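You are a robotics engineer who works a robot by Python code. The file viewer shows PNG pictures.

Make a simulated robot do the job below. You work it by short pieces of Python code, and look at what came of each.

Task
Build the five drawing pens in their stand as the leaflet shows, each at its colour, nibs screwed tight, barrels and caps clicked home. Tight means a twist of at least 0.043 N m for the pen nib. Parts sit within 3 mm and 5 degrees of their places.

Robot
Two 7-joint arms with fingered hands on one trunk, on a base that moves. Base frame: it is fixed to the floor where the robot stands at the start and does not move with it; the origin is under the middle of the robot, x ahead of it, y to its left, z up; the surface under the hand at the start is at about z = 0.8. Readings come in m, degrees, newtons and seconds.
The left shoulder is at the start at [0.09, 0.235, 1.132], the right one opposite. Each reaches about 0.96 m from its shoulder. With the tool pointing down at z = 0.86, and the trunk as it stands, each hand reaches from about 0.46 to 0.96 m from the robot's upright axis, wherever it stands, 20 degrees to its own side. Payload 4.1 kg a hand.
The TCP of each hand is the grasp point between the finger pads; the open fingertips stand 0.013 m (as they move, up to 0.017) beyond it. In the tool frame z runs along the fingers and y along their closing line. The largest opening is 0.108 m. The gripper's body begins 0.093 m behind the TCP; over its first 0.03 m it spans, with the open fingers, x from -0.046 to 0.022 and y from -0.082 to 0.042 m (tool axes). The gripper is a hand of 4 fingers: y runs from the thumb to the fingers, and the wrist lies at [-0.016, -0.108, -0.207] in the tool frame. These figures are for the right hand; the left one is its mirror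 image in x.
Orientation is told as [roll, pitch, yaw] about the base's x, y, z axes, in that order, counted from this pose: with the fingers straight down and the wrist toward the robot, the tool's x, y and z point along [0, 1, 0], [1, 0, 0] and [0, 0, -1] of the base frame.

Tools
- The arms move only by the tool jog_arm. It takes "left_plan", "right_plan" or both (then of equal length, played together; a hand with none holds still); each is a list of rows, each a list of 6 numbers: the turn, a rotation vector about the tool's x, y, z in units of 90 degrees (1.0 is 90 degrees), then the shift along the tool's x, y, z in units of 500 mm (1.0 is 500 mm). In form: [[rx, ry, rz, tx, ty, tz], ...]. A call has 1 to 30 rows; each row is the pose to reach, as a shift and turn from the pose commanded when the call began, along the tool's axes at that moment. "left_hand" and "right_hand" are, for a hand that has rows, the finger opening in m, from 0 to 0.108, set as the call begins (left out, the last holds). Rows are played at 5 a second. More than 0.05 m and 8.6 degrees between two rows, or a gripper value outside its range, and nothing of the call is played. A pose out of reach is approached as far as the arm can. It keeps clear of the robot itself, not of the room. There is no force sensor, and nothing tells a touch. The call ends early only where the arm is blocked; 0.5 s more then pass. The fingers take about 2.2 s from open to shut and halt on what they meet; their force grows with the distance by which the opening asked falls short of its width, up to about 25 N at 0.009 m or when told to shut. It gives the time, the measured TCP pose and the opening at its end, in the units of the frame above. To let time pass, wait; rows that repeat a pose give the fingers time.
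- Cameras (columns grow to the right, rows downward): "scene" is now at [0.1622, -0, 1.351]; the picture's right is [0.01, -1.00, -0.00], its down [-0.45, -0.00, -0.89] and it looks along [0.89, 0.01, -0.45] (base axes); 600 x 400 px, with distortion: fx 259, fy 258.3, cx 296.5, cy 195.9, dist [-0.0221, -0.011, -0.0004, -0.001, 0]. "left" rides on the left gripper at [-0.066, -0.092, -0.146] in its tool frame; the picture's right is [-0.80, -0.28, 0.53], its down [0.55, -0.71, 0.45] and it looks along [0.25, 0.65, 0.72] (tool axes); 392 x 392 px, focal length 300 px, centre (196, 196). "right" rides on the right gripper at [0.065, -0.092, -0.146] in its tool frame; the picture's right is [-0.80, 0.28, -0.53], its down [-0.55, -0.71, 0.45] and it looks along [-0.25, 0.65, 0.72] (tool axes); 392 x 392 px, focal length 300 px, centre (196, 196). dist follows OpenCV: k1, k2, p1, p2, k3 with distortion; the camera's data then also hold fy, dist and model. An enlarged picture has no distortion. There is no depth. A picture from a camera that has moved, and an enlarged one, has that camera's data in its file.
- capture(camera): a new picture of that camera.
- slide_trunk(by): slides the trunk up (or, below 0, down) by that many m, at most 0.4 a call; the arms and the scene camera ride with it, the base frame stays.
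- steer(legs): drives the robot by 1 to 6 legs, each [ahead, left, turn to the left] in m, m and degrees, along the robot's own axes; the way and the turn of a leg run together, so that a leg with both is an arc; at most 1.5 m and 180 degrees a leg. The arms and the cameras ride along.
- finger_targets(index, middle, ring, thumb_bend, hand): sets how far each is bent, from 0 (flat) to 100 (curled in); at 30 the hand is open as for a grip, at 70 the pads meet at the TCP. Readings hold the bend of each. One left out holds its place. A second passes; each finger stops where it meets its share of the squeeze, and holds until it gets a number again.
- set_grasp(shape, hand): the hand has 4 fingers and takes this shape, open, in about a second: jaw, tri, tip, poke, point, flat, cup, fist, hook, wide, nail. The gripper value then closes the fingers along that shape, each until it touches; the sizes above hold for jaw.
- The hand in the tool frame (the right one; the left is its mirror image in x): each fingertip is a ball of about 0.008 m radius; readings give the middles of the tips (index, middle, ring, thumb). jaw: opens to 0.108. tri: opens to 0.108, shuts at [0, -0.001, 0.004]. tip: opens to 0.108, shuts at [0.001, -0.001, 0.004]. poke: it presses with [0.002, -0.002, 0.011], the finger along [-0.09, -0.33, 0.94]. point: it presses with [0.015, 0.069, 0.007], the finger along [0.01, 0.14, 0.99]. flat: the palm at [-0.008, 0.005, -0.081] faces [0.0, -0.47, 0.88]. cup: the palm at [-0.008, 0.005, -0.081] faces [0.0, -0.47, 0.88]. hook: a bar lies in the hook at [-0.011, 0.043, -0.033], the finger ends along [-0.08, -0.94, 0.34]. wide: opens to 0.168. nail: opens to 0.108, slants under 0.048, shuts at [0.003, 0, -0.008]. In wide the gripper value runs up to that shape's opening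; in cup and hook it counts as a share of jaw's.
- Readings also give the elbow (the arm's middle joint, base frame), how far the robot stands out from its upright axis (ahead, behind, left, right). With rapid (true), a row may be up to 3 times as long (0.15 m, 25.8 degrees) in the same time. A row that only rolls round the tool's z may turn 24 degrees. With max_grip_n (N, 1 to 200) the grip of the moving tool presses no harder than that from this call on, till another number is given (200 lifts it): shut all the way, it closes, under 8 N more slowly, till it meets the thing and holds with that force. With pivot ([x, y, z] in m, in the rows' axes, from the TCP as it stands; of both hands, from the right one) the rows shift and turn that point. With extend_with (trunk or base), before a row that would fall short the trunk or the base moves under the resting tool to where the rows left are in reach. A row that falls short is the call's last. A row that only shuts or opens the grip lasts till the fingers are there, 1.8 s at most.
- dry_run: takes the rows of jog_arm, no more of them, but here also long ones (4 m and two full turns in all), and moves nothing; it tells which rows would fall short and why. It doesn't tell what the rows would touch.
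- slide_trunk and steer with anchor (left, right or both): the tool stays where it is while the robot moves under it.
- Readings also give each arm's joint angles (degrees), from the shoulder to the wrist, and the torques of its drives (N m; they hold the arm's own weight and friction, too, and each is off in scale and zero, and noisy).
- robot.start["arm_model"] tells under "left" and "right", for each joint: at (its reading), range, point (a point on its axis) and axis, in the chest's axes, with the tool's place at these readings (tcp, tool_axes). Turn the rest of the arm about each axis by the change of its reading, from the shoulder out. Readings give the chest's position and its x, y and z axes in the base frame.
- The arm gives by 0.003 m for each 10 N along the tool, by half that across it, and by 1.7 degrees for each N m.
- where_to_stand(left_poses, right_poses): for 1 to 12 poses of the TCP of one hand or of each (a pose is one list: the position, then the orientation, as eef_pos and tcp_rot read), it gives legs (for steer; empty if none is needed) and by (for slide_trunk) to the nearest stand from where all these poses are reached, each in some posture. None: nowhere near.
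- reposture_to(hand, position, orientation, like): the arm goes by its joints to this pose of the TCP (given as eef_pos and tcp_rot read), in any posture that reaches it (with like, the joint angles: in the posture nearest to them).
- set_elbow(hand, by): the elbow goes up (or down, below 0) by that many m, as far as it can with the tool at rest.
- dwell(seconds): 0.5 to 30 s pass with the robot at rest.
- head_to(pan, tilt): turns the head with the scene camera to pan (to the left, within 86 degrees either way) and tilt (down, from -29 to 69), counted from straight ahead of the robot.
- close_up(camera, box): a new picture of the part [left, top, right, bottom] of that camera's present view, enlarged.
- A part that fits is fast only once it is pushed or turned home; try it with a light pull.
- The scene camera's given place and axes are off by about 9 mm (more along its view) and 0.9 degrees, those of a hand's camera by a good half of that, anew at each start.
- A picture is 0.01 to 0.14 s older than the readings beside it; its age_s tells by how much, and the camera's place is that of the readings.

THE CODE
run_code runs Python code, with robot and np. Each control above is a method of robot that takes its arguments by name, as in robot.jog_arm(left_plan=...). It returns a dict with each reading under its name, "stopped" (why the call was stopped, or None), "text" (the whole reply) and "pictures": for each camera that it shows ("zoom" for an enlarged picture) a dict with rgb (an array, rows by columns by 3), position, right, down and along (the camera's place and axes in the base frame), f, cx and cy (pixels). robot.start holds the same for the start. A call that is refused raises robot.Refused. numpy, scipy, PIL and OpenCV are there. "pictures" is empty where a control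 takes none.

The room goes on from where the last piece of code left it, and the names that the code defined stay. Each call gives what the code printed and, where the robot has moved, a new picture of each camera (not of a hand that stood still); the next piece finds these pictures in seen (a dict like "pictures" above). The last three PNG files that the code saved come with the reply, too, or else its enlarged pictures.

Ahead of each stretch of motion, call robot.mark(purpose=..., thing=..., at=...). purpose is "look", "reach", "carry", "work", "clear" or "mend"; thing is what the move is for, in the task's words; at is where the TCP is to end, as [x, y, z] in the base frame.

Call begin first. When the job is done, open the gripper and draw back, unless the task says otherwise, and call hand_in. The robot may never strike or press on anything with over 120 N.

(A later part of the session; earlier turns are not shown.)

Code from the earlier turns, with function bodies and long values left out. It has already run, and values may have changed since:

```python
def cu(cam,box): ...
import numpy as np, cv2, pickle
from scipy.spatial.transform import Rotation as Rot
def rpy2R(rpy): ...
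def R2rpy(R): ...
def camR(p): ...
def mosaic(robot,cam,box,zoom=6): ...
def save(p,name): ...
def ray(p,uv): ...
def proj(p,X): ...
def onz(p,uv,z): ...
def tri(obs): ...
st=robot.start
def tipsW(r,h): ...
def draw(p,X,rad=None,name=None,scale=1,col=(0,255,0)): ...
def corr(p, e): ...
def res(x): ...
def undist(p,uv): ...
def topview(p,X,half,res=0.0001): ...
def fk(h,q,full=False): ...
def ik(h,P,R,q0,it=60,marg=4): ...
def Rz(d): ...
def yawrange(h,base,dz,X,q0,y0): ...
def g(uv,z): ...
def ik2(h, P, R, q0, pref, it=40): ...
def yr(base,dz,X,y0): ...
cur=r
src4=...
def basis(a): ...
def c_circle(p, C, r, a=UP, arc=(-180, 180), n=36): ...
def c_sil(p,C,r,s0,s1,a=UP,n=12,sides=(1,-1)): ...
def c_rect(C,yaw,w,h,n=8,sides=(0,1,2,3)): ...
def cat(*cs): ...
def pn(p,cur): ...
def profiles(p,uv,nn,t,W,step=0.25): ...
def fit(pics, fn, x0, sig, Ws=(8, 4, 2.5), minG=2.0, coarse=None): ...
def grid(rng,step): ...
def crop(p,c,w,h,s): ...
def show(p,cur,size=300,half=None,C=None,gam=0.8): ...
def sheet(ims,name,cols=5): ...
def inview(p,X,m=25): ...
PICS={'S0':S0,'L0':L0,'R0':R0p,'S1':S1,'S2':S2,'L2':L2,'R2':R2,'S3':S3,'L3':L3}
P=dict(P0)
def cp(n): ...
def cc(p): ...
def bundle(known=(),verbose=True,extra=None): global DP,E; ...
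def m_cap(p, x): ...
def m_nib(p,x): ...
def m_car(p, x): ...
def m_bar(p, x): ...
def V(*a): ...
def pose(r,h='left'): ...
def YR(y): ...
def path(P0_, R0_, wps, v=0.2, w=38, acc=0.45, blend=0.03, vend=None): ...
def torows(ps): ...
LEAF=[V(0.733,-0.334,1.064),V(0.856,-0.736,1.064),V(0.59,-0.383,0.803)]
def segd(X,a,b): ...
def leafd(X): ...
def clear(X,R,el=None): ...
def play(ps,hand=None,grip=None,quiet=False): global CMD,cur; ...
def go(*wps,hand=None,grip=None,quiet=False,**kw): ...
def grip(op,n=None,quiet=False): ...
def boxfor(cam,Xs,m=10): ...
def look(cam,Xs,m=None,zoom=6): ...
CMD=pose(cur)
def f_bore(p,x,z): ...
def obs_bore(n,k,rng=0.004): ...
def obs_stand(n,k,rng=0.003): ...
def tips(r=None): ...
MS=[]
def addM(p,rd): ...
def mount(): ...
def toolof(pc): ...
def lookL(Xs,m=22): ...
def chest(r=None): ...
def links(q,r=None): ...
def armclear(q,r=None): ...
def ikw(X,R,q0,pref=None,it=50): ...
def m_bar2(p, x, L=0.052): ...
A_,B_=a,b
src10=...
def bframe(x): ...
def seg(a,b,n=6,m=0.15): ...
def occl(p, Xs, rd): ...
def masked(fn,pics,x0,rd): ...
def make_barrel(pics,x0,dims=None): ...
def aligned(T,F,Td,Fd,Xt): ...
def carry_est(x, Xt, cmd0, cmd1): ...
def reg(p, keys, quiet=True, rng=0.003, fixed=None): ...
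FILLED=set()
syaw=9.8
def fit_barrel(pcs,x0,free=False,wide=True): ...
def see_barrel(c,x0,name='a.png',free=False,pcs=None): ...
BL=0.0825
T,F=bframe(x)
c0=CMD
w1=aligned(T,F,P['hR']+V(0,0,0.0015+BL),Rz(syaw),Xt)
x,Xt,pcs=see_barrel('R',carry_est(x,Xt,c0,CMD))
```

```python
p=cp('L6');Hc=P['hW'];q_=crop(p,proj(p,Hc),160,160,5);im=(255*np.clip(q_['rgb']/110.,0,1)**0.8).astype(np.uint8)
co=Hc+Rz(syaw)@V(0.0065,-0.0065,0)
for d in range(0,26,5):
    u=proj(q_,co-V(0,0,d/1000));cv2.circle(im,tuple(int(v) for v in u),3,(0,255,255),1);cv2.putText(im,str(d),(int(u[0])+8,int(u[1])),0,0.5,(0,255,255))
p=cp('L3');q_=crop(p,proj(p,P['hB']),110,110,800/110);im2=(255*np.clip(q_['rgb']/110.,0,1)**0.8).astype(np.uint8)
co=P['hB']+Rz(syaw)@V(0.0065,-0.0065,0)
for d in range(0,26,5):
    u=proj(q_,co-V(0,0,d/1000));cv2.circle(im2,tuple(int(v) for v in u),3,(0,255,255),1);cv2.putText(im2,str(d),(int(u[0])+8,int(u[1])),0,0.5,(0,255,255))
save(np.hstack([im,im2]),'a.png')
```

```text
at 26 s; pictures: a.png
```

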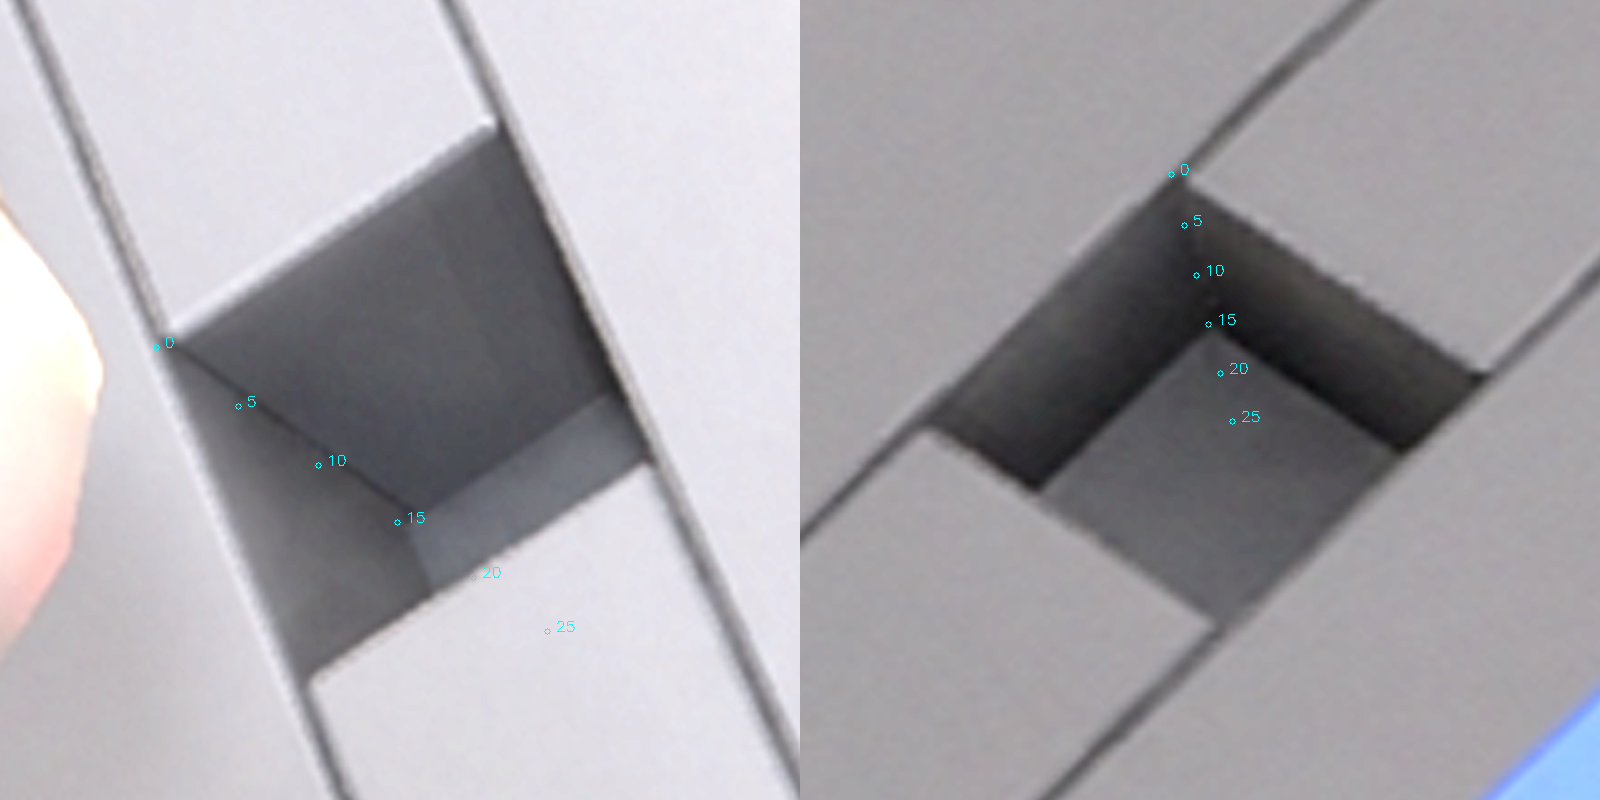

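```python
src13=r'''
def down(ds,dxy=(0,0),**kw):
    X,R=CMD;return play([(X+V(dxy[0],dxy[1],0)*min(1,(i+1)/2)-V(0,0,d/1000),R) for i,d in enumerate(ds)],**kw)
def m_top(p,x,lo=0.055):
    T=V(*x[:3]);a=V(x[3],x[4],1);a/=np.linalg.norm(a)
    return cat(c_circle(p,T,0.00428 if p['cam']!='scene' else 0.0041,a,n=20),c_sil(p,T,0.00675,-lo,-0.011,a,n=16),c_circle(p,T-a*0.008,0.0055,a,arc=(-60,60),n=8))
def pair(c,zs=(0.0,0.085)):
    i='RWYBG'.index(c);H=P['h'+c]
    pl=lookL([P['p'+k] for k in 'RWYBG'[i:i+2]]+[H+V(0,0,z) for z in zs],38)
    ps=look('scene',[H+V(0,0,zs[1]+0.01),P['hR'],P['hG'],P['pR']],12)
    return [reg(pl,['p'+k for k in 'RWYBG'[i:]]),reg(ps,['pR','pW']+['h'+k for k in 'RWYBG' if k!=c and k not in FILLED])]
def see_top(c,z0=0.0675,name='a.png',pcs=None):
    pcs=pcs or pair(c);x=V(*(P['h'+c]+V(0,0,z0)),0,0)
    for Ws,co in (((10,6),[V(0,0,d) for d in np.arange(-0.004,0.0081,0.0005)]),((4,3,2),None)):
        fn=masked(m_top,pcs,x,cur);x,inf=fit(pcs,fn,x,[.002,.002,.004,.03,.03],Ws=Ws,coarse=co)
    Xt,Rt=toolof(pcs[0])
    print('top-hole mm',np.round(Rz(syaw).T@(x[:3]-P['h'+c])*1000,2),'tilt',np.round(np.degrees(x[3:5]),2),inf['inl'],inf['med'],'top in tool',np.round(Rt.T@(x[:3]-Xt)*1000,1),'tips',np.round(np.array(cur['left_fingertips'])[[0,1,3]]*1000,1).tolist())
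    save(np.hstack([show(p,cat(fn(p,x),c_rect(P['h'+c],syaw,0.013,0.013,n=3)),600) for p in pcs]),name);return x,pcs
'''
open('h.py','a').write(src13); exec(src13)
robot.mark(purpose='work',thing='red pen barrel',at=[0.934,-0.229,0.869])
print(cur['left_joint torques'])
r=down([3,6,9,11,13,15,16.5,16.5],dxy=(0,-0.001));print(r['left_joint torques'])
x,pcs=see_top('R')
```

```text
[24.57, 10.49, 6.91, 2.0, 0.04, 0.33, 0.32]
t 28.5 cmd [ 0.9366 -0.2303  0.8649] err mm [-0.5 -0.5  3.7] rot [-2.4, -4.4, -96.0] open 0.0036 elb [0.6807, 0.0383, 1.1779] q [56, 43, -62, 71, 112, -61, -68] clr 0.219  
[19.94, 8.9, 4.39, 1.52, -0.38, 0.39, 0.29]
reg left ['pR', 'pW'] max px 0.18 shift mm [-0.07 -0.9 ]
reg scene ['pR', 'pW', 'hW', 'hY', 'hB', 'hG'] max px 0.17 shift mm [-0.22 -0.18]
top-hole mm [ 0.54 -2.29 67.8 ] tilt [ 1.  -1.6] 0.9 0.4 top in tool [ -3.1   5.5 -27.7] tips [[-12.2, 8.4, 4.1], [10.4, 3.7, 1.5], [-0.9, -8.6, 2.2]]
at 28 s; pictures: scene, left, a.png
```

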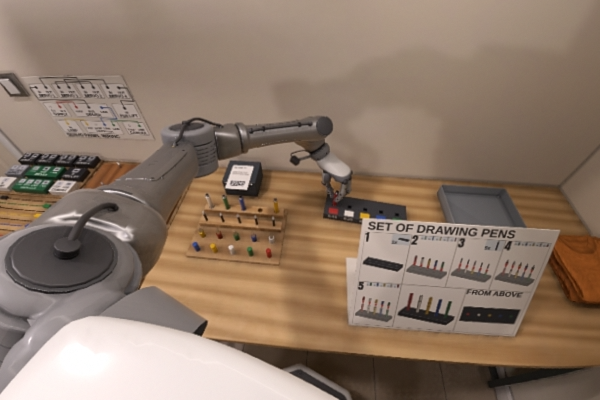

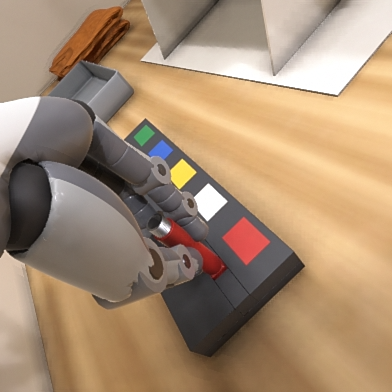

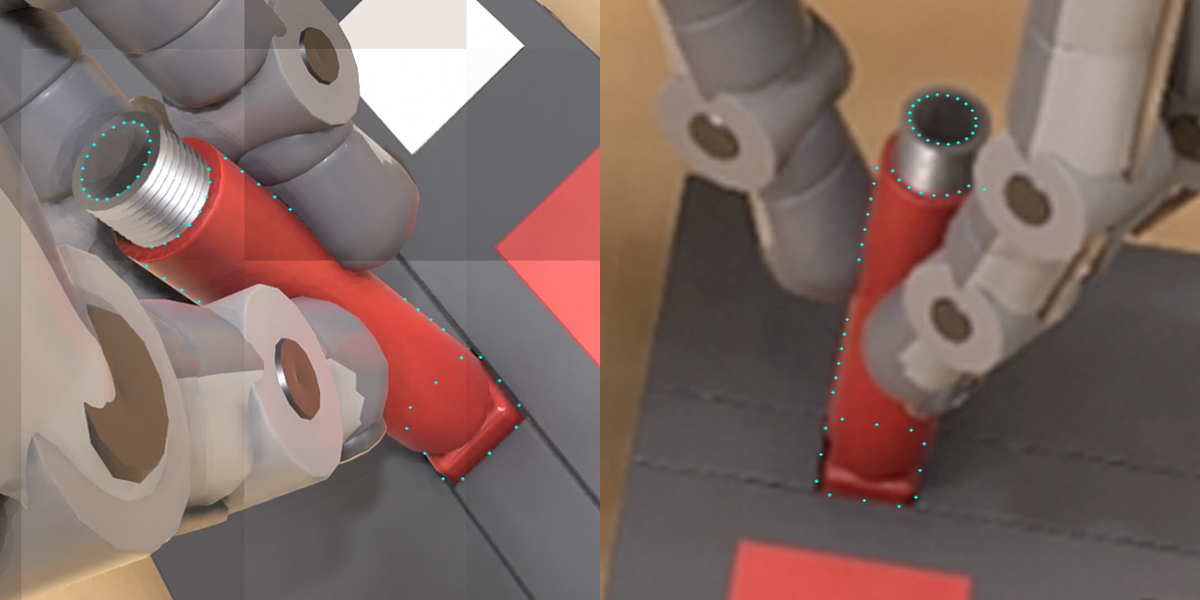

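```python
r=down([0.5,1.5,3,3],dxy=(-0.0005,0.0013));print(r['left_joint torques'])
x,pcs=see_top('R')
```

```text
t 29.8 cmd [ 0.9361 -0.229   0.8619] err mm [-1.3 -1.   5.4] rot [-2.3, -4.6, -96.0] open 0.0032 elb [0.6797, 0.041, 1.1768] q [56, 43, -62, 71, 112, -61, -68] clr 0.219  
[18.54, 8.88, 3.13, 1.35, -0.58, 0.08, 0.19]
reg left ['pR', 'pW'] max px 0.3 shift mm [ 0.28 -1.26]
reg scene ['pR', 'pW', 'hW', 'hY', 'hB', 'hG'] max px 0.17 shift mm [-0.23 -0.23]
top-hole mm [-0.53 -0.26 67.24] tilt [-0.05 -0.17] 0.89 0.4 top in tool [ -3.8   4.8 -28.6] tips [[-11.9, 7.7, 4.1], [10.4, 3.7, 1.5], [-0.9, -8.6, 2.2]]
at 30 s; pictures: scene, a.png
```

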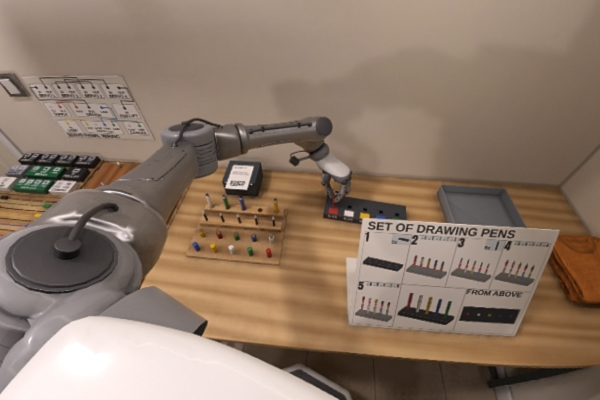

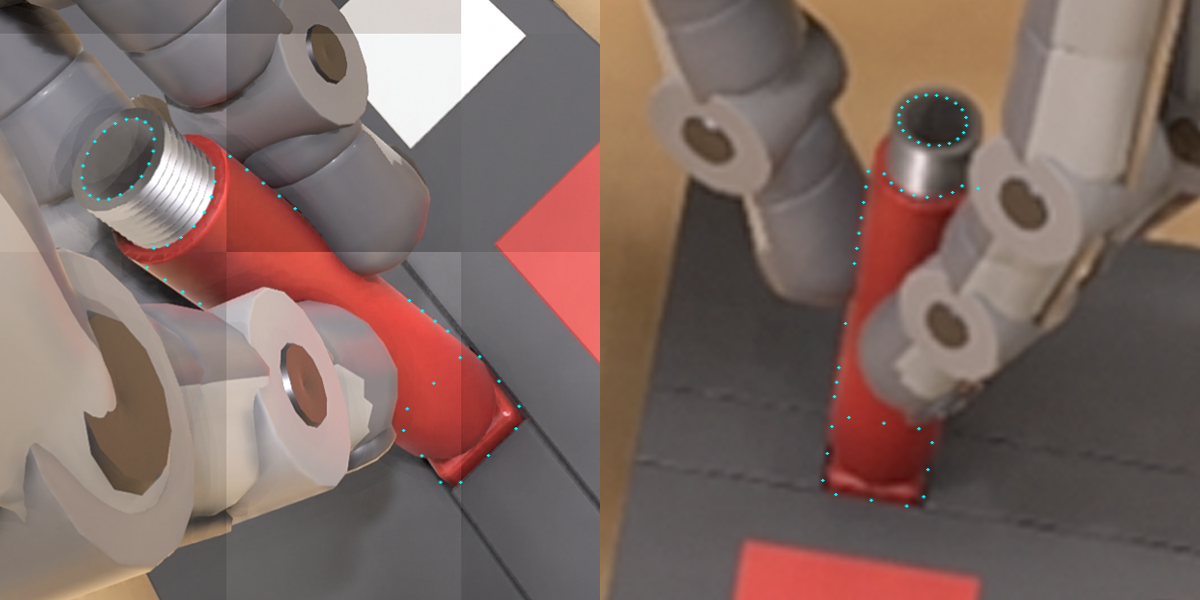

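```python
r=down([-3,-5.5,-7.5,-7.5]);print(r['left_joint torques'])
x,pcs=see_top('R')
```

```text
t 31.1 cmd [ 0.9361 -0.229   0.8694] err mm [-1.3 -0.6  0.5] rot [-2.4, -4.4, -96.1] open 0.003 elb [0.683, 0.0409, 1.1857] q [57, 44, -64, 72, 113, -60, -68] clr 0.218  
[23.91, 9.67, 6.98, 1.81, 0.23, -0.06, 0.3]
reg left ['pR', 'pW'] max px 0.32 shift mm [-0.85 -1.71]
reg scene ['pR', 'pW', 'hW', 'hY', 'hB', 'hG'] max px 0.11 shift mm [-0.19 -0.09]
top-hole mm [-0.55 -0.7  65.91] tilt [ 0.4  -0.76] 0.59 0.65 top in tool [ -2.8   5.2 -25. ] tips [[-11.1, 9.0, 4.6], [10.4, 3.7, 1.5], [-0.9, -8.6, 2.2]]
at 31 s; pictures: scene, a.png
```

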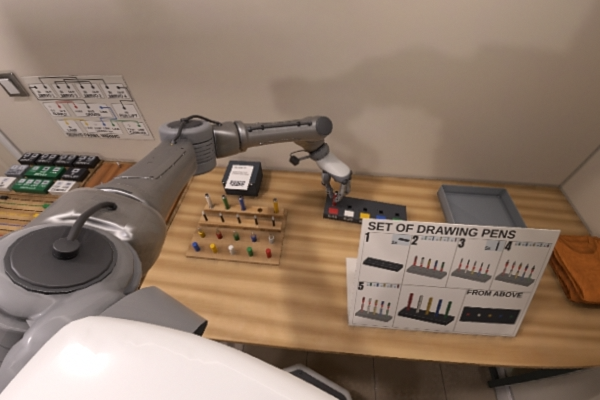

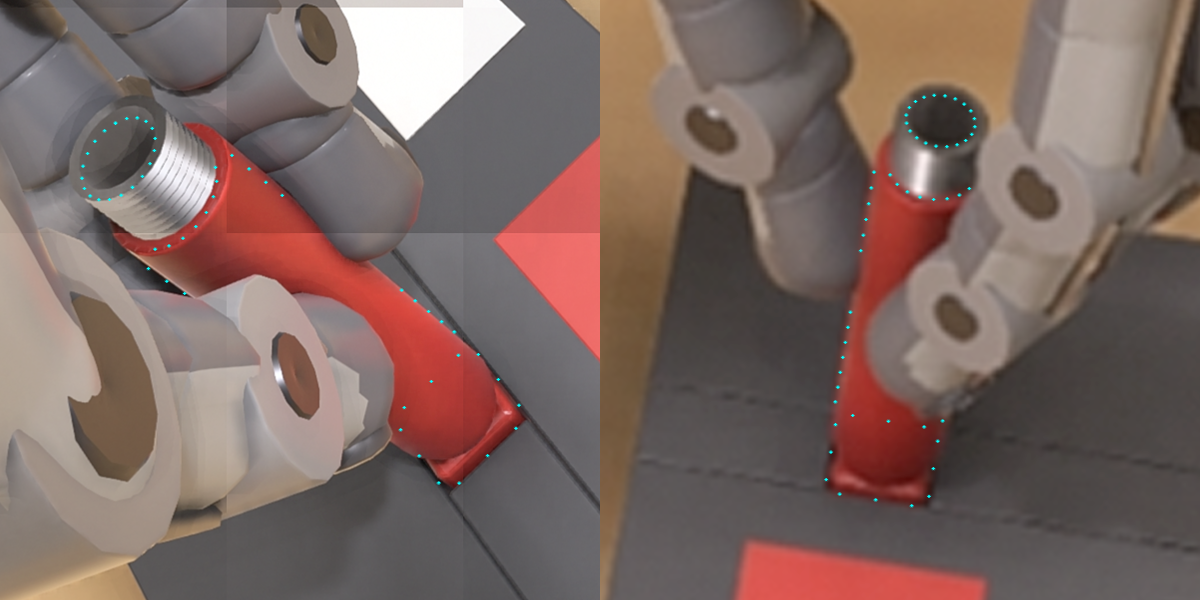

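```python
for m in MS: print(np.round(m[0]*1000,1),np.round(np.degrees(Rot.from_matrix(MS[0][1].T@m[1]).as_rotvec()),2))
PICS['L7']=lookL([P['pR'],P['pW'],P['pY'],P['pB'],P['pG'],P['hR']+V(0,0,0.07),P['hR']+V(0.04,0.04,-0.03),P['hR']+V(-0.05,0.03,-0.03)],34)
ims=[obs_stand('L7',k) for k in ('pR','pW','pY','pB','pG')]
sheet(ims,'a.png',5);save(PICS['L7'],'b.png')
```

```text
[ -65.7  -90.5 -145.9] [0. 0. 0.]
[ -66.5  -91.  -146.4] [-0.14 -0.    0.01]
[ -65.9  -91.8 -146.8] [-0.22 -0.15 -0.19]
[ -66.6  -92.  -145.8] [-0.22 -0.06 -0.13]
[ -66.3  -92.8 -145.5] [-0.11 -0.12 -0.23]
[ -67.9  -91.2 -145.8] [-0.11 -0.14 -0.07]
[ -65.8  -92.6 -145.1] [-0.12 -0.09 -0.04]
[ -65.8  -92.6 -145.1] [-0.12 -0.09 -0.04]
[ -65.1  -90.7 -145.1] [-0.35 -0.19 -0.04]
[ -65.1  -90.7 -145.1] [-0.35 -0.19 -0.04]
[ -65.3  -92.2 -146.6] [-0.21 -0.03 -0.11]
[ -65.4  -90.4 -145.1] [-0.22 -0.19 -0.01]
[ -66.1  -91.7 -146.1] [-0.06 -0.04 -0.04]
[ -65.9  -91.9 -146.5] [-0.3   0.08 -0.1 ]
[ -65.5  -93.4 -145.6] [-0.23 -0.09 -0.15]
L7 pR [0.86 1.84] 9.8 [21.99 29.94] 1.0 0.03
L7 pW [0.9 1.9] 9.9 [22.02 30.11] 0.88 0.06
L7 pY [0.93 1.93] 9.8 [22.01 30.15] 0.84 0.03
L7 pB [1.03 2.04] 9.8 [22.13 30.11] 0.75 0.04
L7 pG [0.94 2.12] 9.8 [21.87 30.14] 1.0 0.01
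at 31 s; pictures: a.png, b.png
```

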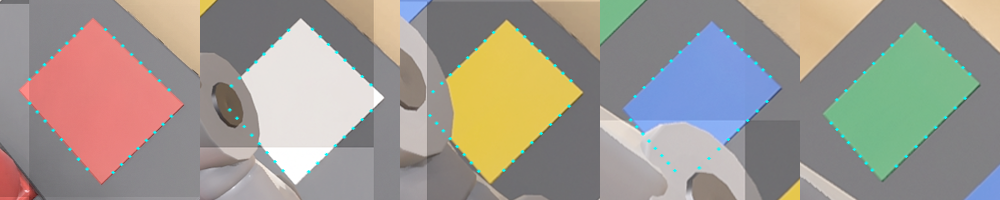

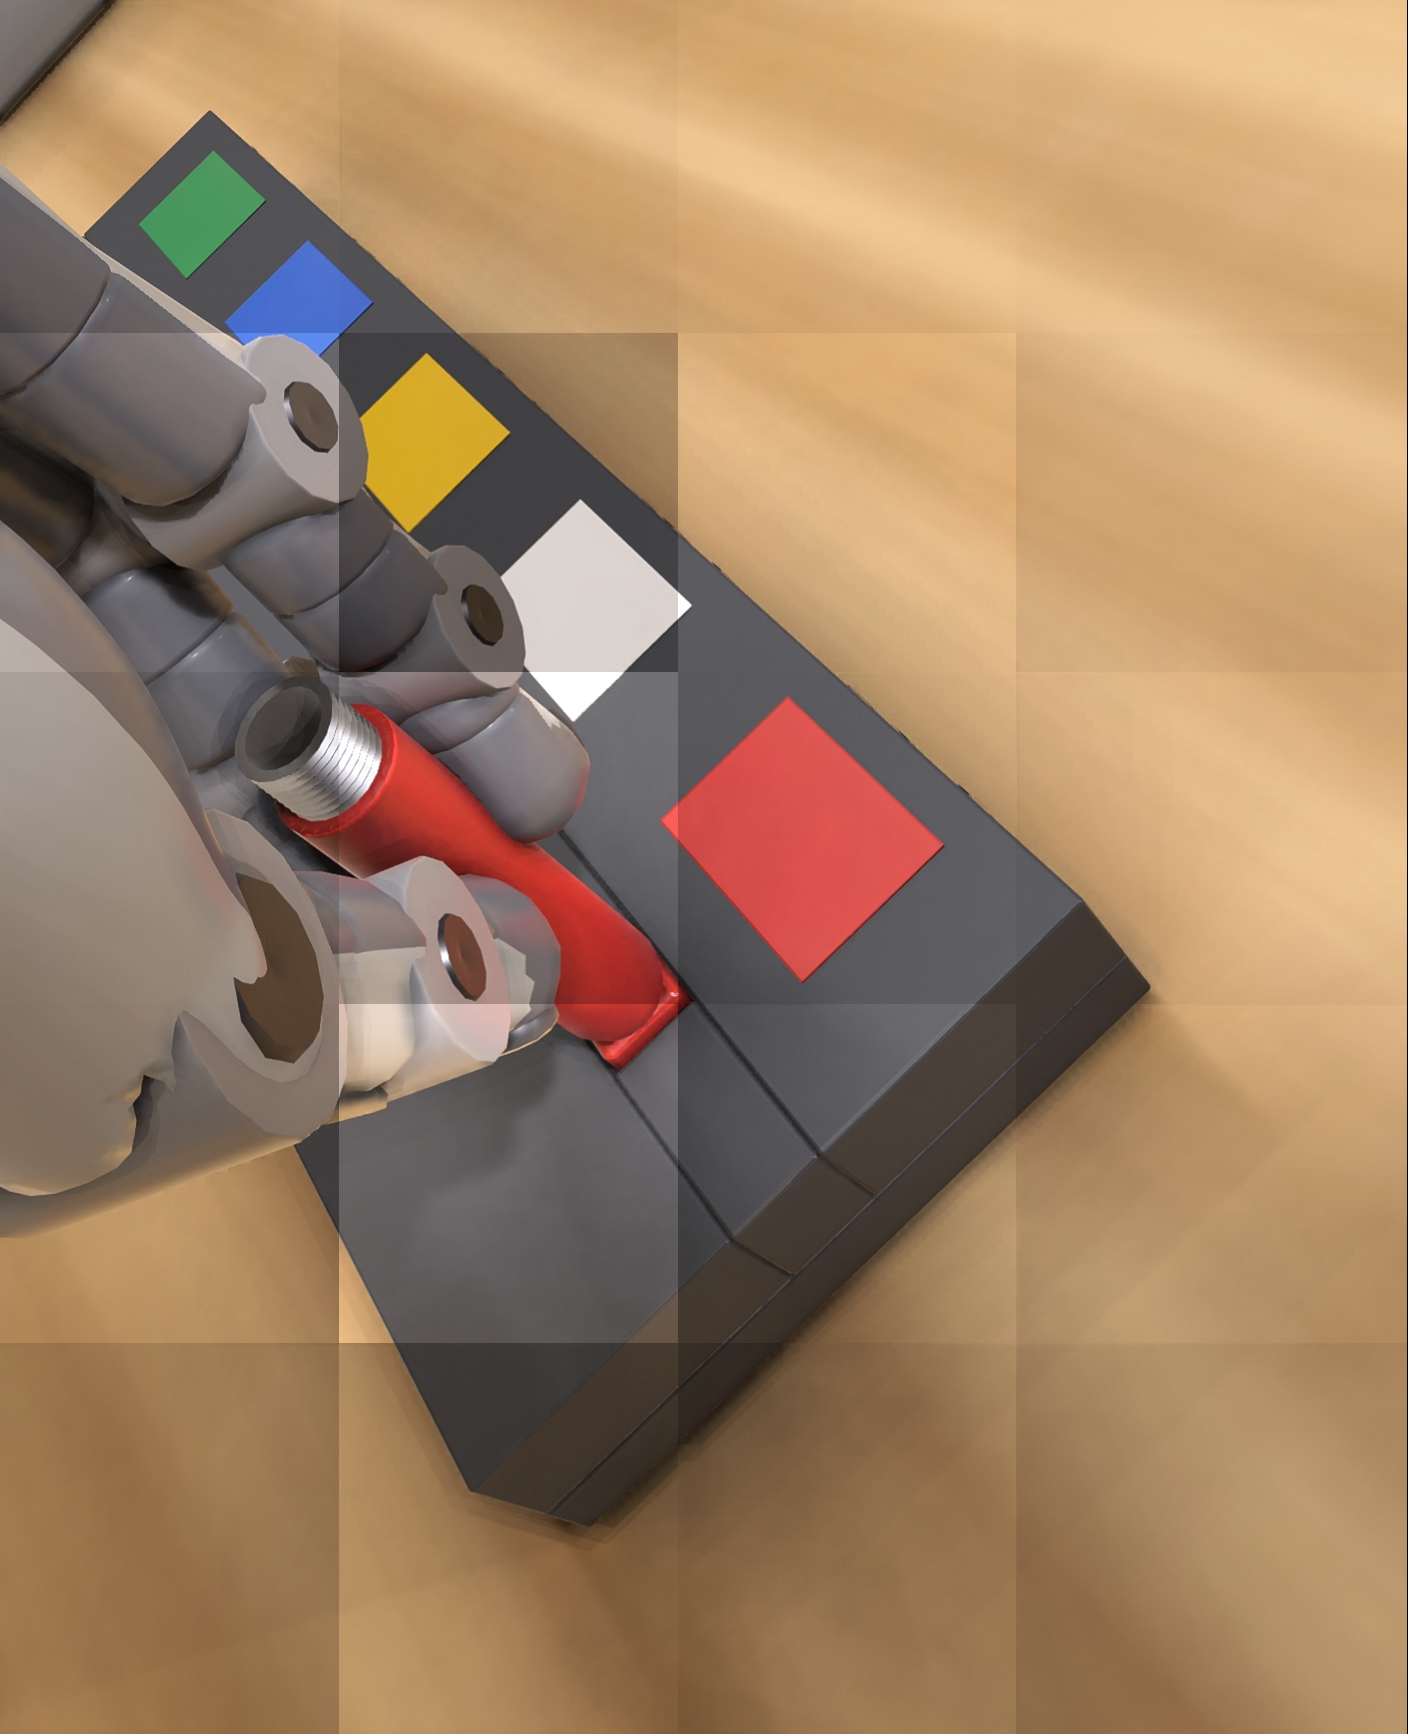

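```python
src14=r'''
def stand_curves(p,filled=(),d=None):
    d=SD if d is None else d
    C=P['hY'];R=Rz(syaw);cs=[]
    for i,c in enumerate('RWYBG'):
        cs.append(c_rect(C+R@V(d[2],(2-i)*0.052,d[3]),syaw,d[4],d[5],n=7))
    Cc=C+R@V(d[6],d[7],0);co=[Cc+R@V(sx*d[0]/2,sy*d[1]/2,0) for sx,sy in((1,-1),(1,1),(-1,1),(-1,-1))]
    cs+=[seg(co[0],co[1],30,0.02),seg(co[1],co[2],12,0.08),seg(co[3],co[0],12,0.08),seg(co[2],co[3],20,0.02)]
    return cat(*cs)
def leaf_hidden(p,Xs):
    o=p['position'];u=LEAF[1]-LEAF[0];v=LEAF[2]-LEAF[0];n=np.cross(u,v);d=Xs-o;t=((LEAF[0]-o)@n)/(d@n);Q=o+t[:,None]*d
    return (t>0)&(t<1)&np.array([leafd(q)<0.004 for q in Q])
def pens_hidden(p,Xs,cols,h=0.07):
    hid=np.zeros(len(Xs),bool);o=p['position'];d=Xs-o;Ln=np.linalg.norm(d,axis=1);d=d/Ln[:,None]
    for c in cols:
        for z in np.arange(0.002,HT.get(c,h),0.005):
            q=P['h'+c]+V(0,0,z)-o;tt=d@q;hid|=(np.linalg.norm(q-tt[:,None]*d,axis=1)<0.0095)&(tt<Ln)
    return hid
HT={}
def vis(p,Xs,cols=()):
    uv=proj(p,Xs);H,W=p['rgb'].shape[:2]
    ok=(uv[:,0]>12)&(uv[:,1]>12)&(uv[:,0]<W-12)&(uv[:,1]<H-12)&~occl(p,Xs,p['rd'])&~pens_hidden(p,Xs,cols)
    if p['cam']=='scene': ok&=~leaf_hidden(p,Xs)
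    return ok
def regS(p,cols=(),name=None):
    p0=cc(p);cur_=stand_curves(p0);m=vis(p0,cur_[0],cols);Xs,Ts=cur_[0][m],cur_[1][m]
    o=p0['position'];Rc=camR(p0)
    def fn(pp,x):   # move the model instead of the camera: x = shift(3), turn(3) about the camera
        Rm=Rot.from_rotvec(x[3:]).as_matrix();return (Xs-o)@Rm.T+o+x[:3],Ts@Rm.T
    sg=[.0015]*3+[.003]*3 if p['cam']=='left' else [.001]*3+[.0012]*3
    x,inf=fit([p0],fn,np.zeros(6),sg,Ws=(6,4,2.5,2) if p['cam']=='left' else (3,2,1.5),coarse=grid(0.0024,0.0004),minG=1.5)
    Rm=Rot.from_rotvec(x[3:]).as_matrix();q=dict(p0);q['position']=o-Rm.T@x[:3];q['right'],q['down'],q['along']=(Rm.T@Rc).T
    sh=fn(p0,x)[0].mean(0)-Xs.mean(0);q['shift']=sh;q['turn']=np.degrees(x[3:])
    print('reg',p['cam'],len(Xs),inf['inl'],inf['med'],'shift',np.round(sh*1000,1),'turn',np.round(q['turn'],2))
    if name: save(show(q,(Xs,Ts),1000),name)
    return q
def pair(c,zs=(0.0,0.085),cols=None):
    H=P['h'+c];cols=set(FILLED)|{c} if cols is None else cols
    pl=lookL([P['p'+k] for k in 'RWYBG'[max(0,'RWYBG'.index(c)-1):]]+[H+V(0,0,z) for z in zs]+[H+Rz(syaw)@V(a,0.033,0) for a in (-0.047,0.047)],32)
    ps=look('scene',[H+V(0,0,zs[1]+0.012),P['hR']+V(-0.05,0.035,0),P['hG']+V(0.05,-0.035,0),P['hR']+V(0.05,0.04,0)],8)
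    return [regS(pl,cols),regS(ps,cols)]
'''
open('h.py','a').write(src14); exec(src14)
for n in ('L6','L3','S3','S6','S1','S0','R0'):
    if 'rd' not in PICS[n]: PICS[n]['rd']=st
d0=[0.09,0.27,-0.028,0.0005,0.022,0.030,0,0]
pcs=[cp(n) for n in ('L6','L3','S3','S1','R0')]
ms={id(p):vis(p,stand_curves(p,d=d0)[0]) for p in pcs}
fn=lambda p,x:tuple(a[ms[id(p)]] for a in stand_curves(p,d=x))
SD,inf=fit(pcs,fn,d0,[.002,.003,.001,.0003,.0003,.0003,.001,.001],Ws=(8,5,3,2));print(SD*1000,inf['inl'],inf['med'])
pcs=pair('R');x,pcs=see_top('R',pcs=pcs)
q_=regS(PICS['L7'],'R','b.png')
```

```text
[ 89.7187 269.4185 -27.9691   0.5933  22.0536  30.1568  -0.0831   0.0681] 0.94 0.23
reg left 155 0.97 0.14 shift [ 1.   1.3 -0.6] turn [-0.04 -0.04  0.03]
reg scene 136 1.0 0.21 shift [0. 0. 0.] turn [0. 0. 0.]
top-hole mm [-0.7  -0.51 65.92] tilt [ 0.19 -0.65] 0.66 0.63 top in tool [ -2.9   4.9 -24.9] tips [[-11.1, 9.0, 4.6], [10.4, 3.7, 1.5], [-0.9, -8.6, 2.2]]
reg left 155 0.98 0.12 shift [ 1.   1.3 -0.5] turn [-0.03 -0.07  0.03]
at 31 s; pictures: a.png, b.png
```

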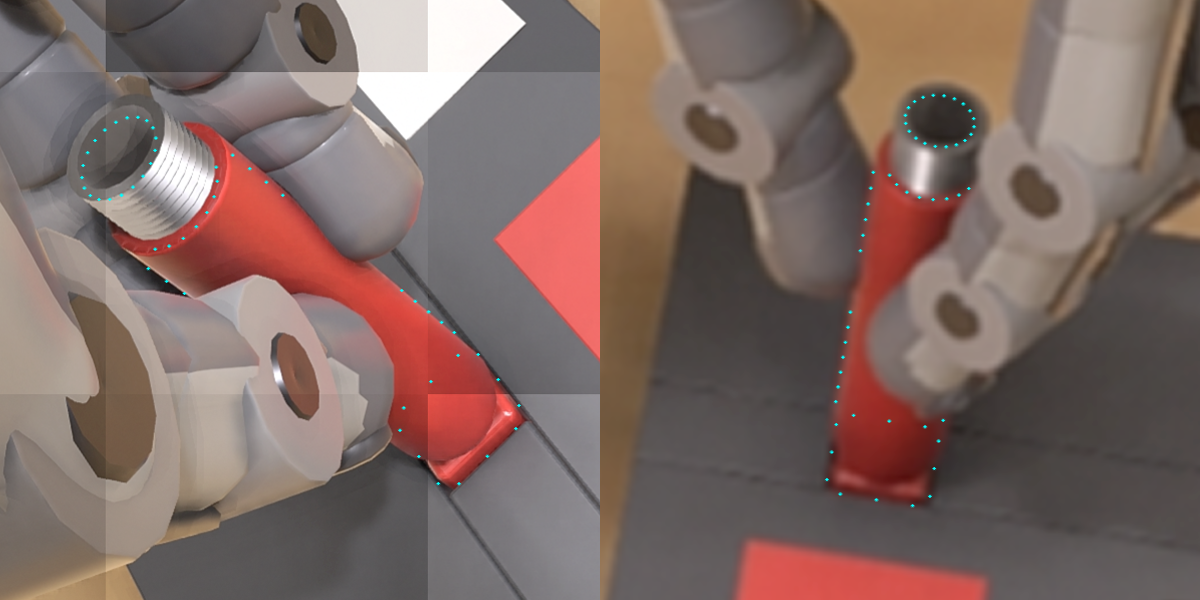

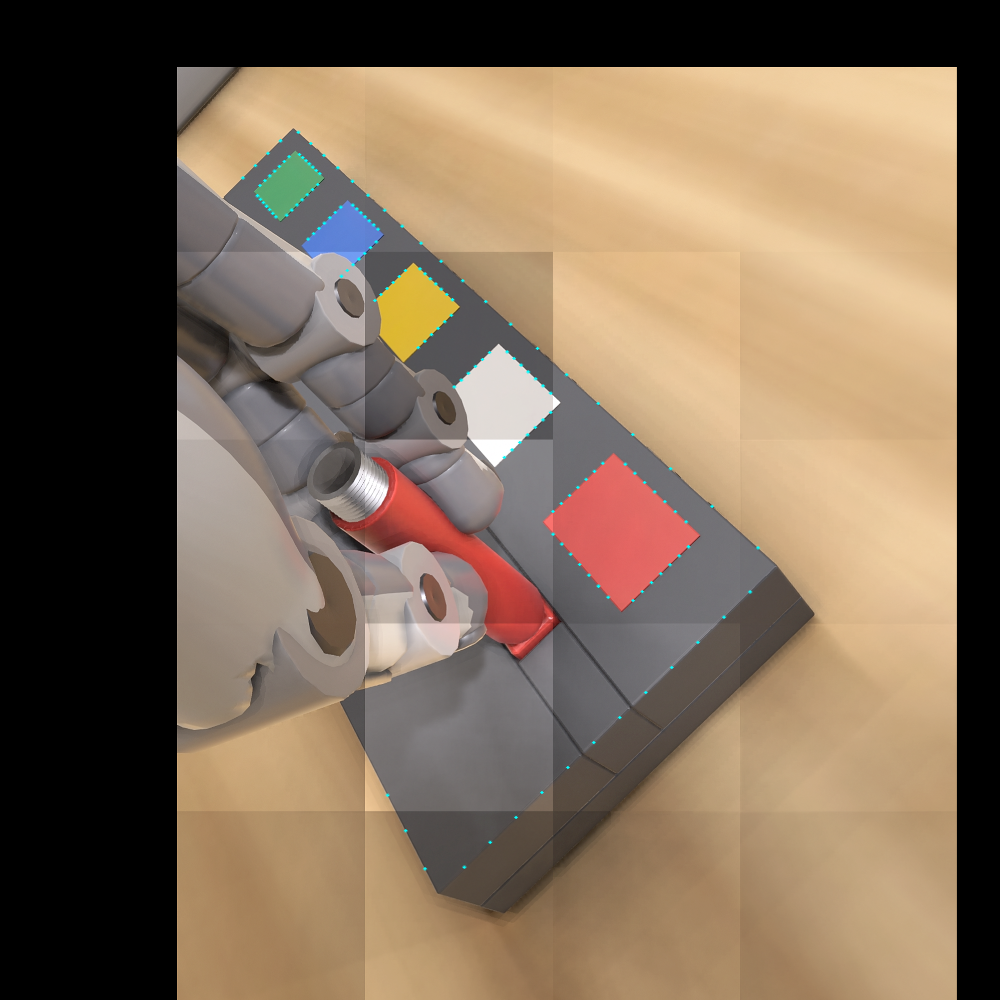

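```python
new=src4.replace("M.append((uv+s[i][:,None]*nn,nn,ok))","j=np.clip(i,1,len(s)-2);ga,gb,gc=g[ii,j-1],g[ii,j],g[ii,j+1];sub=np.clip(0.5*(ga-gc)/np.minimum(ga-2*gb+gc,-1e-6),-1,1)*0.25\n            M.append((uv+(s[i]+sub)[:,None]*nn,nn,ok))")
new=new.replace("o=least_squares(rs,(x-x0)/sig,loss='cauchy',f_scale=max(0.6,W/4));x=x0+o.x*sig","o=least_squares(lambda z:rs(z-1),(x-x0)/sig+1,loss='cauchy',f_scale=max(0.6,W/4),diff_step=1e-5);x=x0+(o.x-1)*sig")
new+=r'''
def top_curves(p,T,a):
    cs=[c_circle(p,T,0.00428 if p['cam']!='scene' else 0.0041,a,n=20),c_circle(p,T-a*0.008,0.0055,a,arc=(-60,60),n=8),c_sil(p,T,0.0055,-0.005,-0.001,a,n=4),c_circle(p,T,0.0055,a,arc=(100,260),n=8)]
    if p['cam']!='scene': cs+=[c_circle(p,T-a*0.0083,0.0067,a,arc=(92,125),n=4),c_circle(p,T-a*0.0083,0.0067,a,arc=(235,268),n=4)]
    else: cs=cs[:3]
    return cs
def m_top(p,x,lo=0.055):
    T=V(*x[:3]);a=V(x[3],x[4],1);a/=np.linalg.norm(a)
    return cat(*top_curves(p,T,a),c_sil(p,T,0.00675,-lo,-0.011,a,n=20))
def grid3(r,s,z0,z1,sz):
    g=np.arange(-r,r+1e-9,s);return [V(a,b,c) for a in g for b in g for c in np.arange(z0,z1+1e-9,sz)]
def see_top(c,z0=0.0675,name='a.png',pcs=None):
    pcs=pcs or pair(c);x=V(*(P['h'+c]+V(0,0,z0)),0,0)
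    for Ws,co in (((5,4),grid3(0.0015,0.0005,-0.002,0.005,0.0005)),((3,2,2),None)):
        fn=masked(m_top,pcs,x,cur);x,inf=fit(pcs,fn,x,[.002,.002,.004,.03,.03],Ws=Ws,coarse=co)
    Xt,Rt=toolof(pcs[0])
    print('top-hole mm',np.round(Rz(syaw).T@(x[:3]-P['h'+c])*1000,2),'tilt',np.round(np.degrees(x[3:5]),2),inf['inl'],inf['med'],'top in tool',np.round(Rt.T@(x[:3]-Xt)*1000,1),'tool-cmd',np.round((Xt-CMD[0])*1000,1),'tips',np.round(np.array(cur['left_fingertips'])[[0,1,3]]*1000,1).tolist())
    save(np.hstack([show(p,cat(fn(p,x),c_rect(P['h'+c],syaw,0.013,0.013,n=3)),600) for p in pcs]),name);return x,pcs
'''
open('h.py','a').write(new); exec(new)
s10=src10.replace("cs=[c_circle(p,T,0.00428 if p['cam']!='scene' else 0.0041,a,n=20),c_sil(p,T,0.00675,-L+h+0.004,-0.011,a,n=16),c_circle(p,T-a*0.008,0.0055,a,arc=(-60,60),n=8)]","cs=top_curves(p,T,a)+[c_sil(p,T,0.00675,-L+h+0.004,-0.011,a,n=18)]")
open('h.py','a').write(s10); exec(s10)
x,pcs=see_top('R')
```

```text
reg left 155 0.97 0.13 shift [ 1.1  1.4 -0.6] turn [-0.04 -0.04  0.03]
reg scene 136 1.0 0.14 shift [ 0.6  0.  -0.6] turn [ 0.05 -0.06  0.02]
top-hole mm [-1.4  -0.22 67.46] tilt [-0.67 -0.45] 0.81 0.6 top in tool [ -3.7   4.8 -26.4] tool-cmd [-2.  -1.3  1. ] tips [[-11.1, 9.0, 4.6], [10.4, 3.7, 1.5], [-0.9, -8.6, 2.2]]
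at 31 s; pictures: a.png
```

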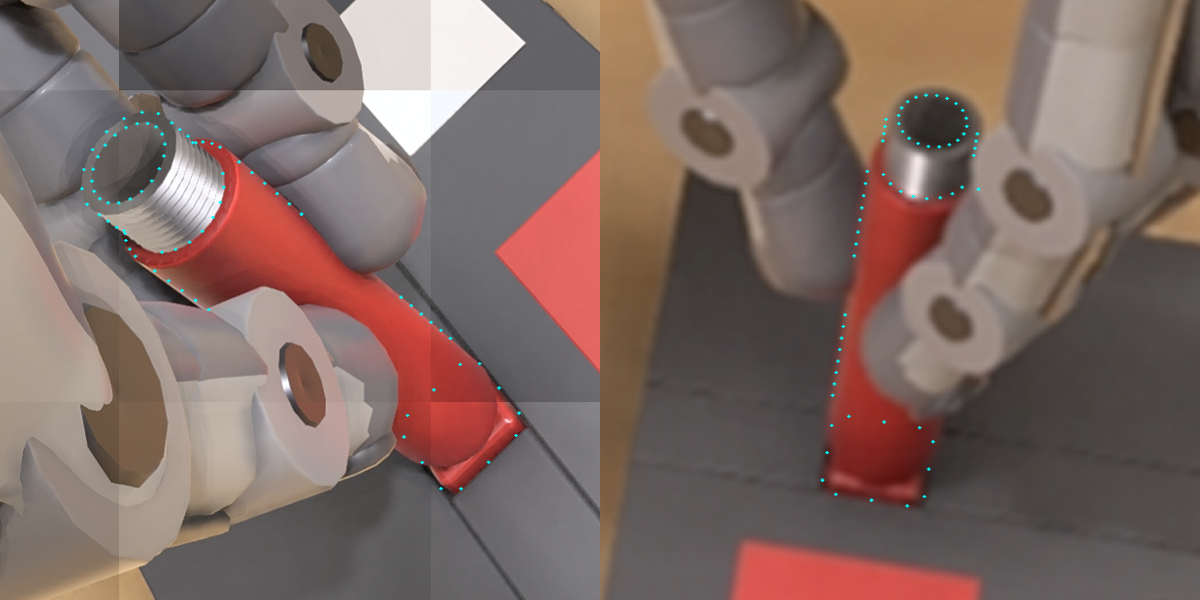

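```python
ims=[]
for p in pcs:
    x=V(*(P['hR']+V(0,0,0.0675)),0,0)
    fn=masked(m_top,[p],x,cur);x,inf=fit([p],fn,x,[.002,.002,1e-5,.03,.03],Ws=(4,3,2,2),coarse=grid(0.003,0.0003))
    print(p['cam'],np.round(Rz(syaw).T@(x[:3]-P['hR'])*1000,2),np.degrees(x[3:]),inf['inl'],inf['med'])
    ims.append(show(p,fn(p,x),800))
save(np.hstack(ims),'a.png')
```

```text
left [-1.42 -0.14 67.51] [-0.753  -0.2253] 0.78 0.54
scene [-1.58 -0.58 67.5 ] [-3.4003 -1.5036] 0.91 0.25
at 31 s; pictures: a.png
```

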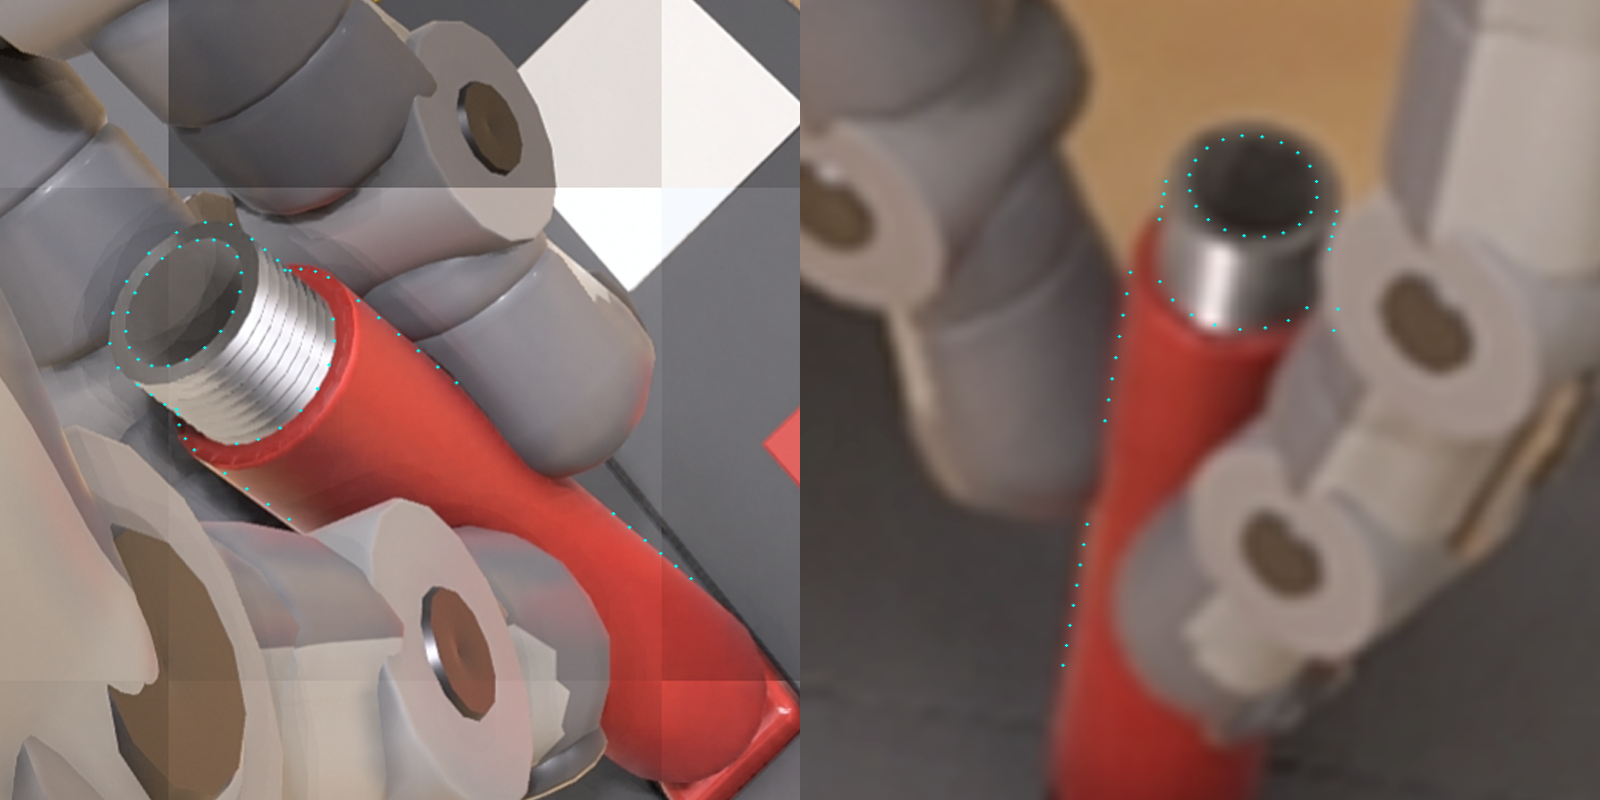

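```python
r=down([-1.5,-3,-3],dxy=(0.0008,0));print(r['left_joint torques'])
x,pcs=see_top('R')
```

```text
t 32.2 cmd [ 0.9369 -0.229   0.8724] err mm [-1.8 -1.2 -2.2] rot [-2.4, -4.4, -96.1] open 0.0022 elb [0.6819, 0.0437, 1.1848] q [57, 44, -64, 72, 113, -60, -68] clr 0.218  
[26.8, 10.02, 8.47, 2.33, 0.62, 0.16, 0.43]
reg left 155 0.97 0.11 shift [ 0.3  0.4 -0.9] turn [-0.06 -0.   -0.01]
reg scene 137 1.0 0.12 shift [ 0.6  0.1 -0.5] turn [ 0.04 -0.06  0.02]
top-hole mm [-1.    0.33 67.57] tilt [-0.46  0.  ] 0.83 0.45 top in tool [ -3.9   4.2 -25.7] tool-cmd [-2.3 -1.3 -1.1] tips [[-11.9, 7.7, 4.8], [9.6, 2.8, 3.4], [-0.9, -8.6, 2.2]]
at 32 s; pictures: scene, a.png
```

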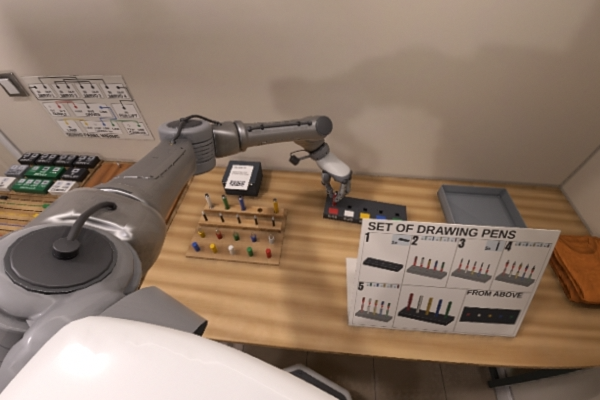

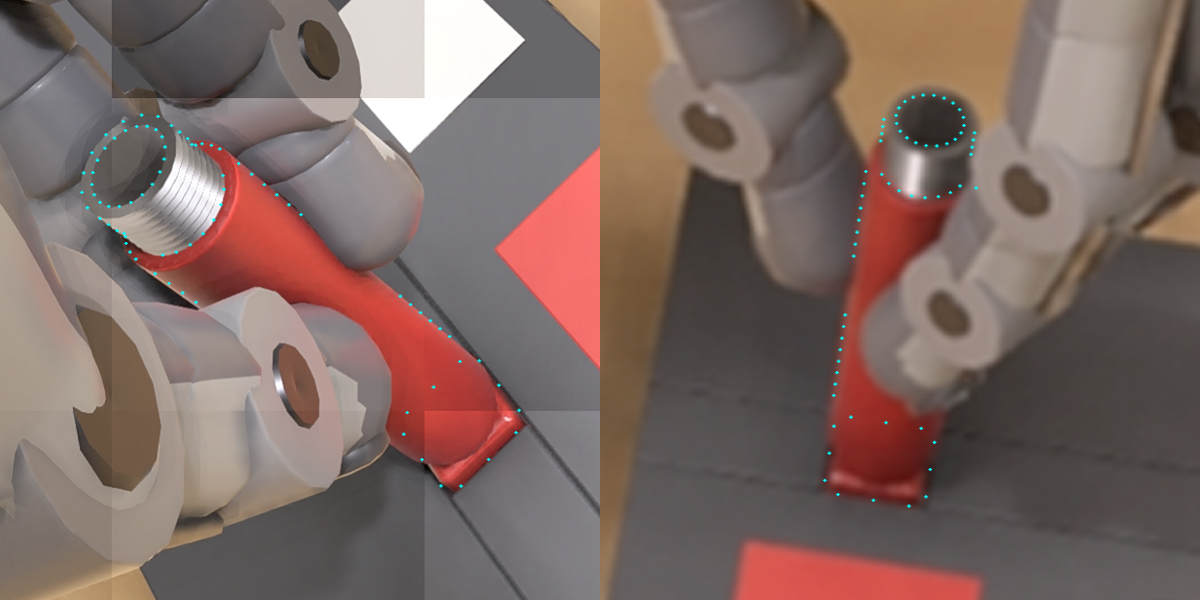

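```python
FILLED.add('R')
Xt,Rt=toolof(cp('L6'))
for n,a,b in (('thumb distal',(367,450),(216,228)),('index distal',(382,15),(566,393)),('thumb prox',(130,465),(105,15))):
    X,e=tri([(A_,a),(B_,b)]);print(n,np.round(Rt.T@(X-Xt)*1000,1),np.round(e[0]*1000,1))
p=cp('S6');q_=crop(p,proj(p,Xt+V(0,0,0.03)),260,260,4);im=q_['rgb'].copy()
for y in np.arange(-0.06,0.061,0.01):
    for z in np.arange(-0.07,0.011,0.01):
        u=proj(q_,Xt+Rt@V(-0.01 if y<0 else -0.019,y,z));cv2.circle(im,tuple(int(v) for v in u),2,(0,255,255),-1)
        if abs(z+0.07)<1e-6: cv2.putText(im,str(int(round(y*1000))),(int(u[0])-10,int(u[1])-8),0,0.45,(0,255,255))
        if abs(y+0.06)<1e-6: cv2.putText(im,str(int(round(z*1000))),(int(u[0])-40,int(u[1])),0,0.45,(0,255,255))
save(im,'a.png')
```

```text
thumb distal [-10.5 -22.4 -19.7] 0.3
index distal [-19.1  16.5 -11.3] 0.5
thumb prox [-13.5 -36.  -52.6] 0.2
at 32 s; pictures: a.png
```

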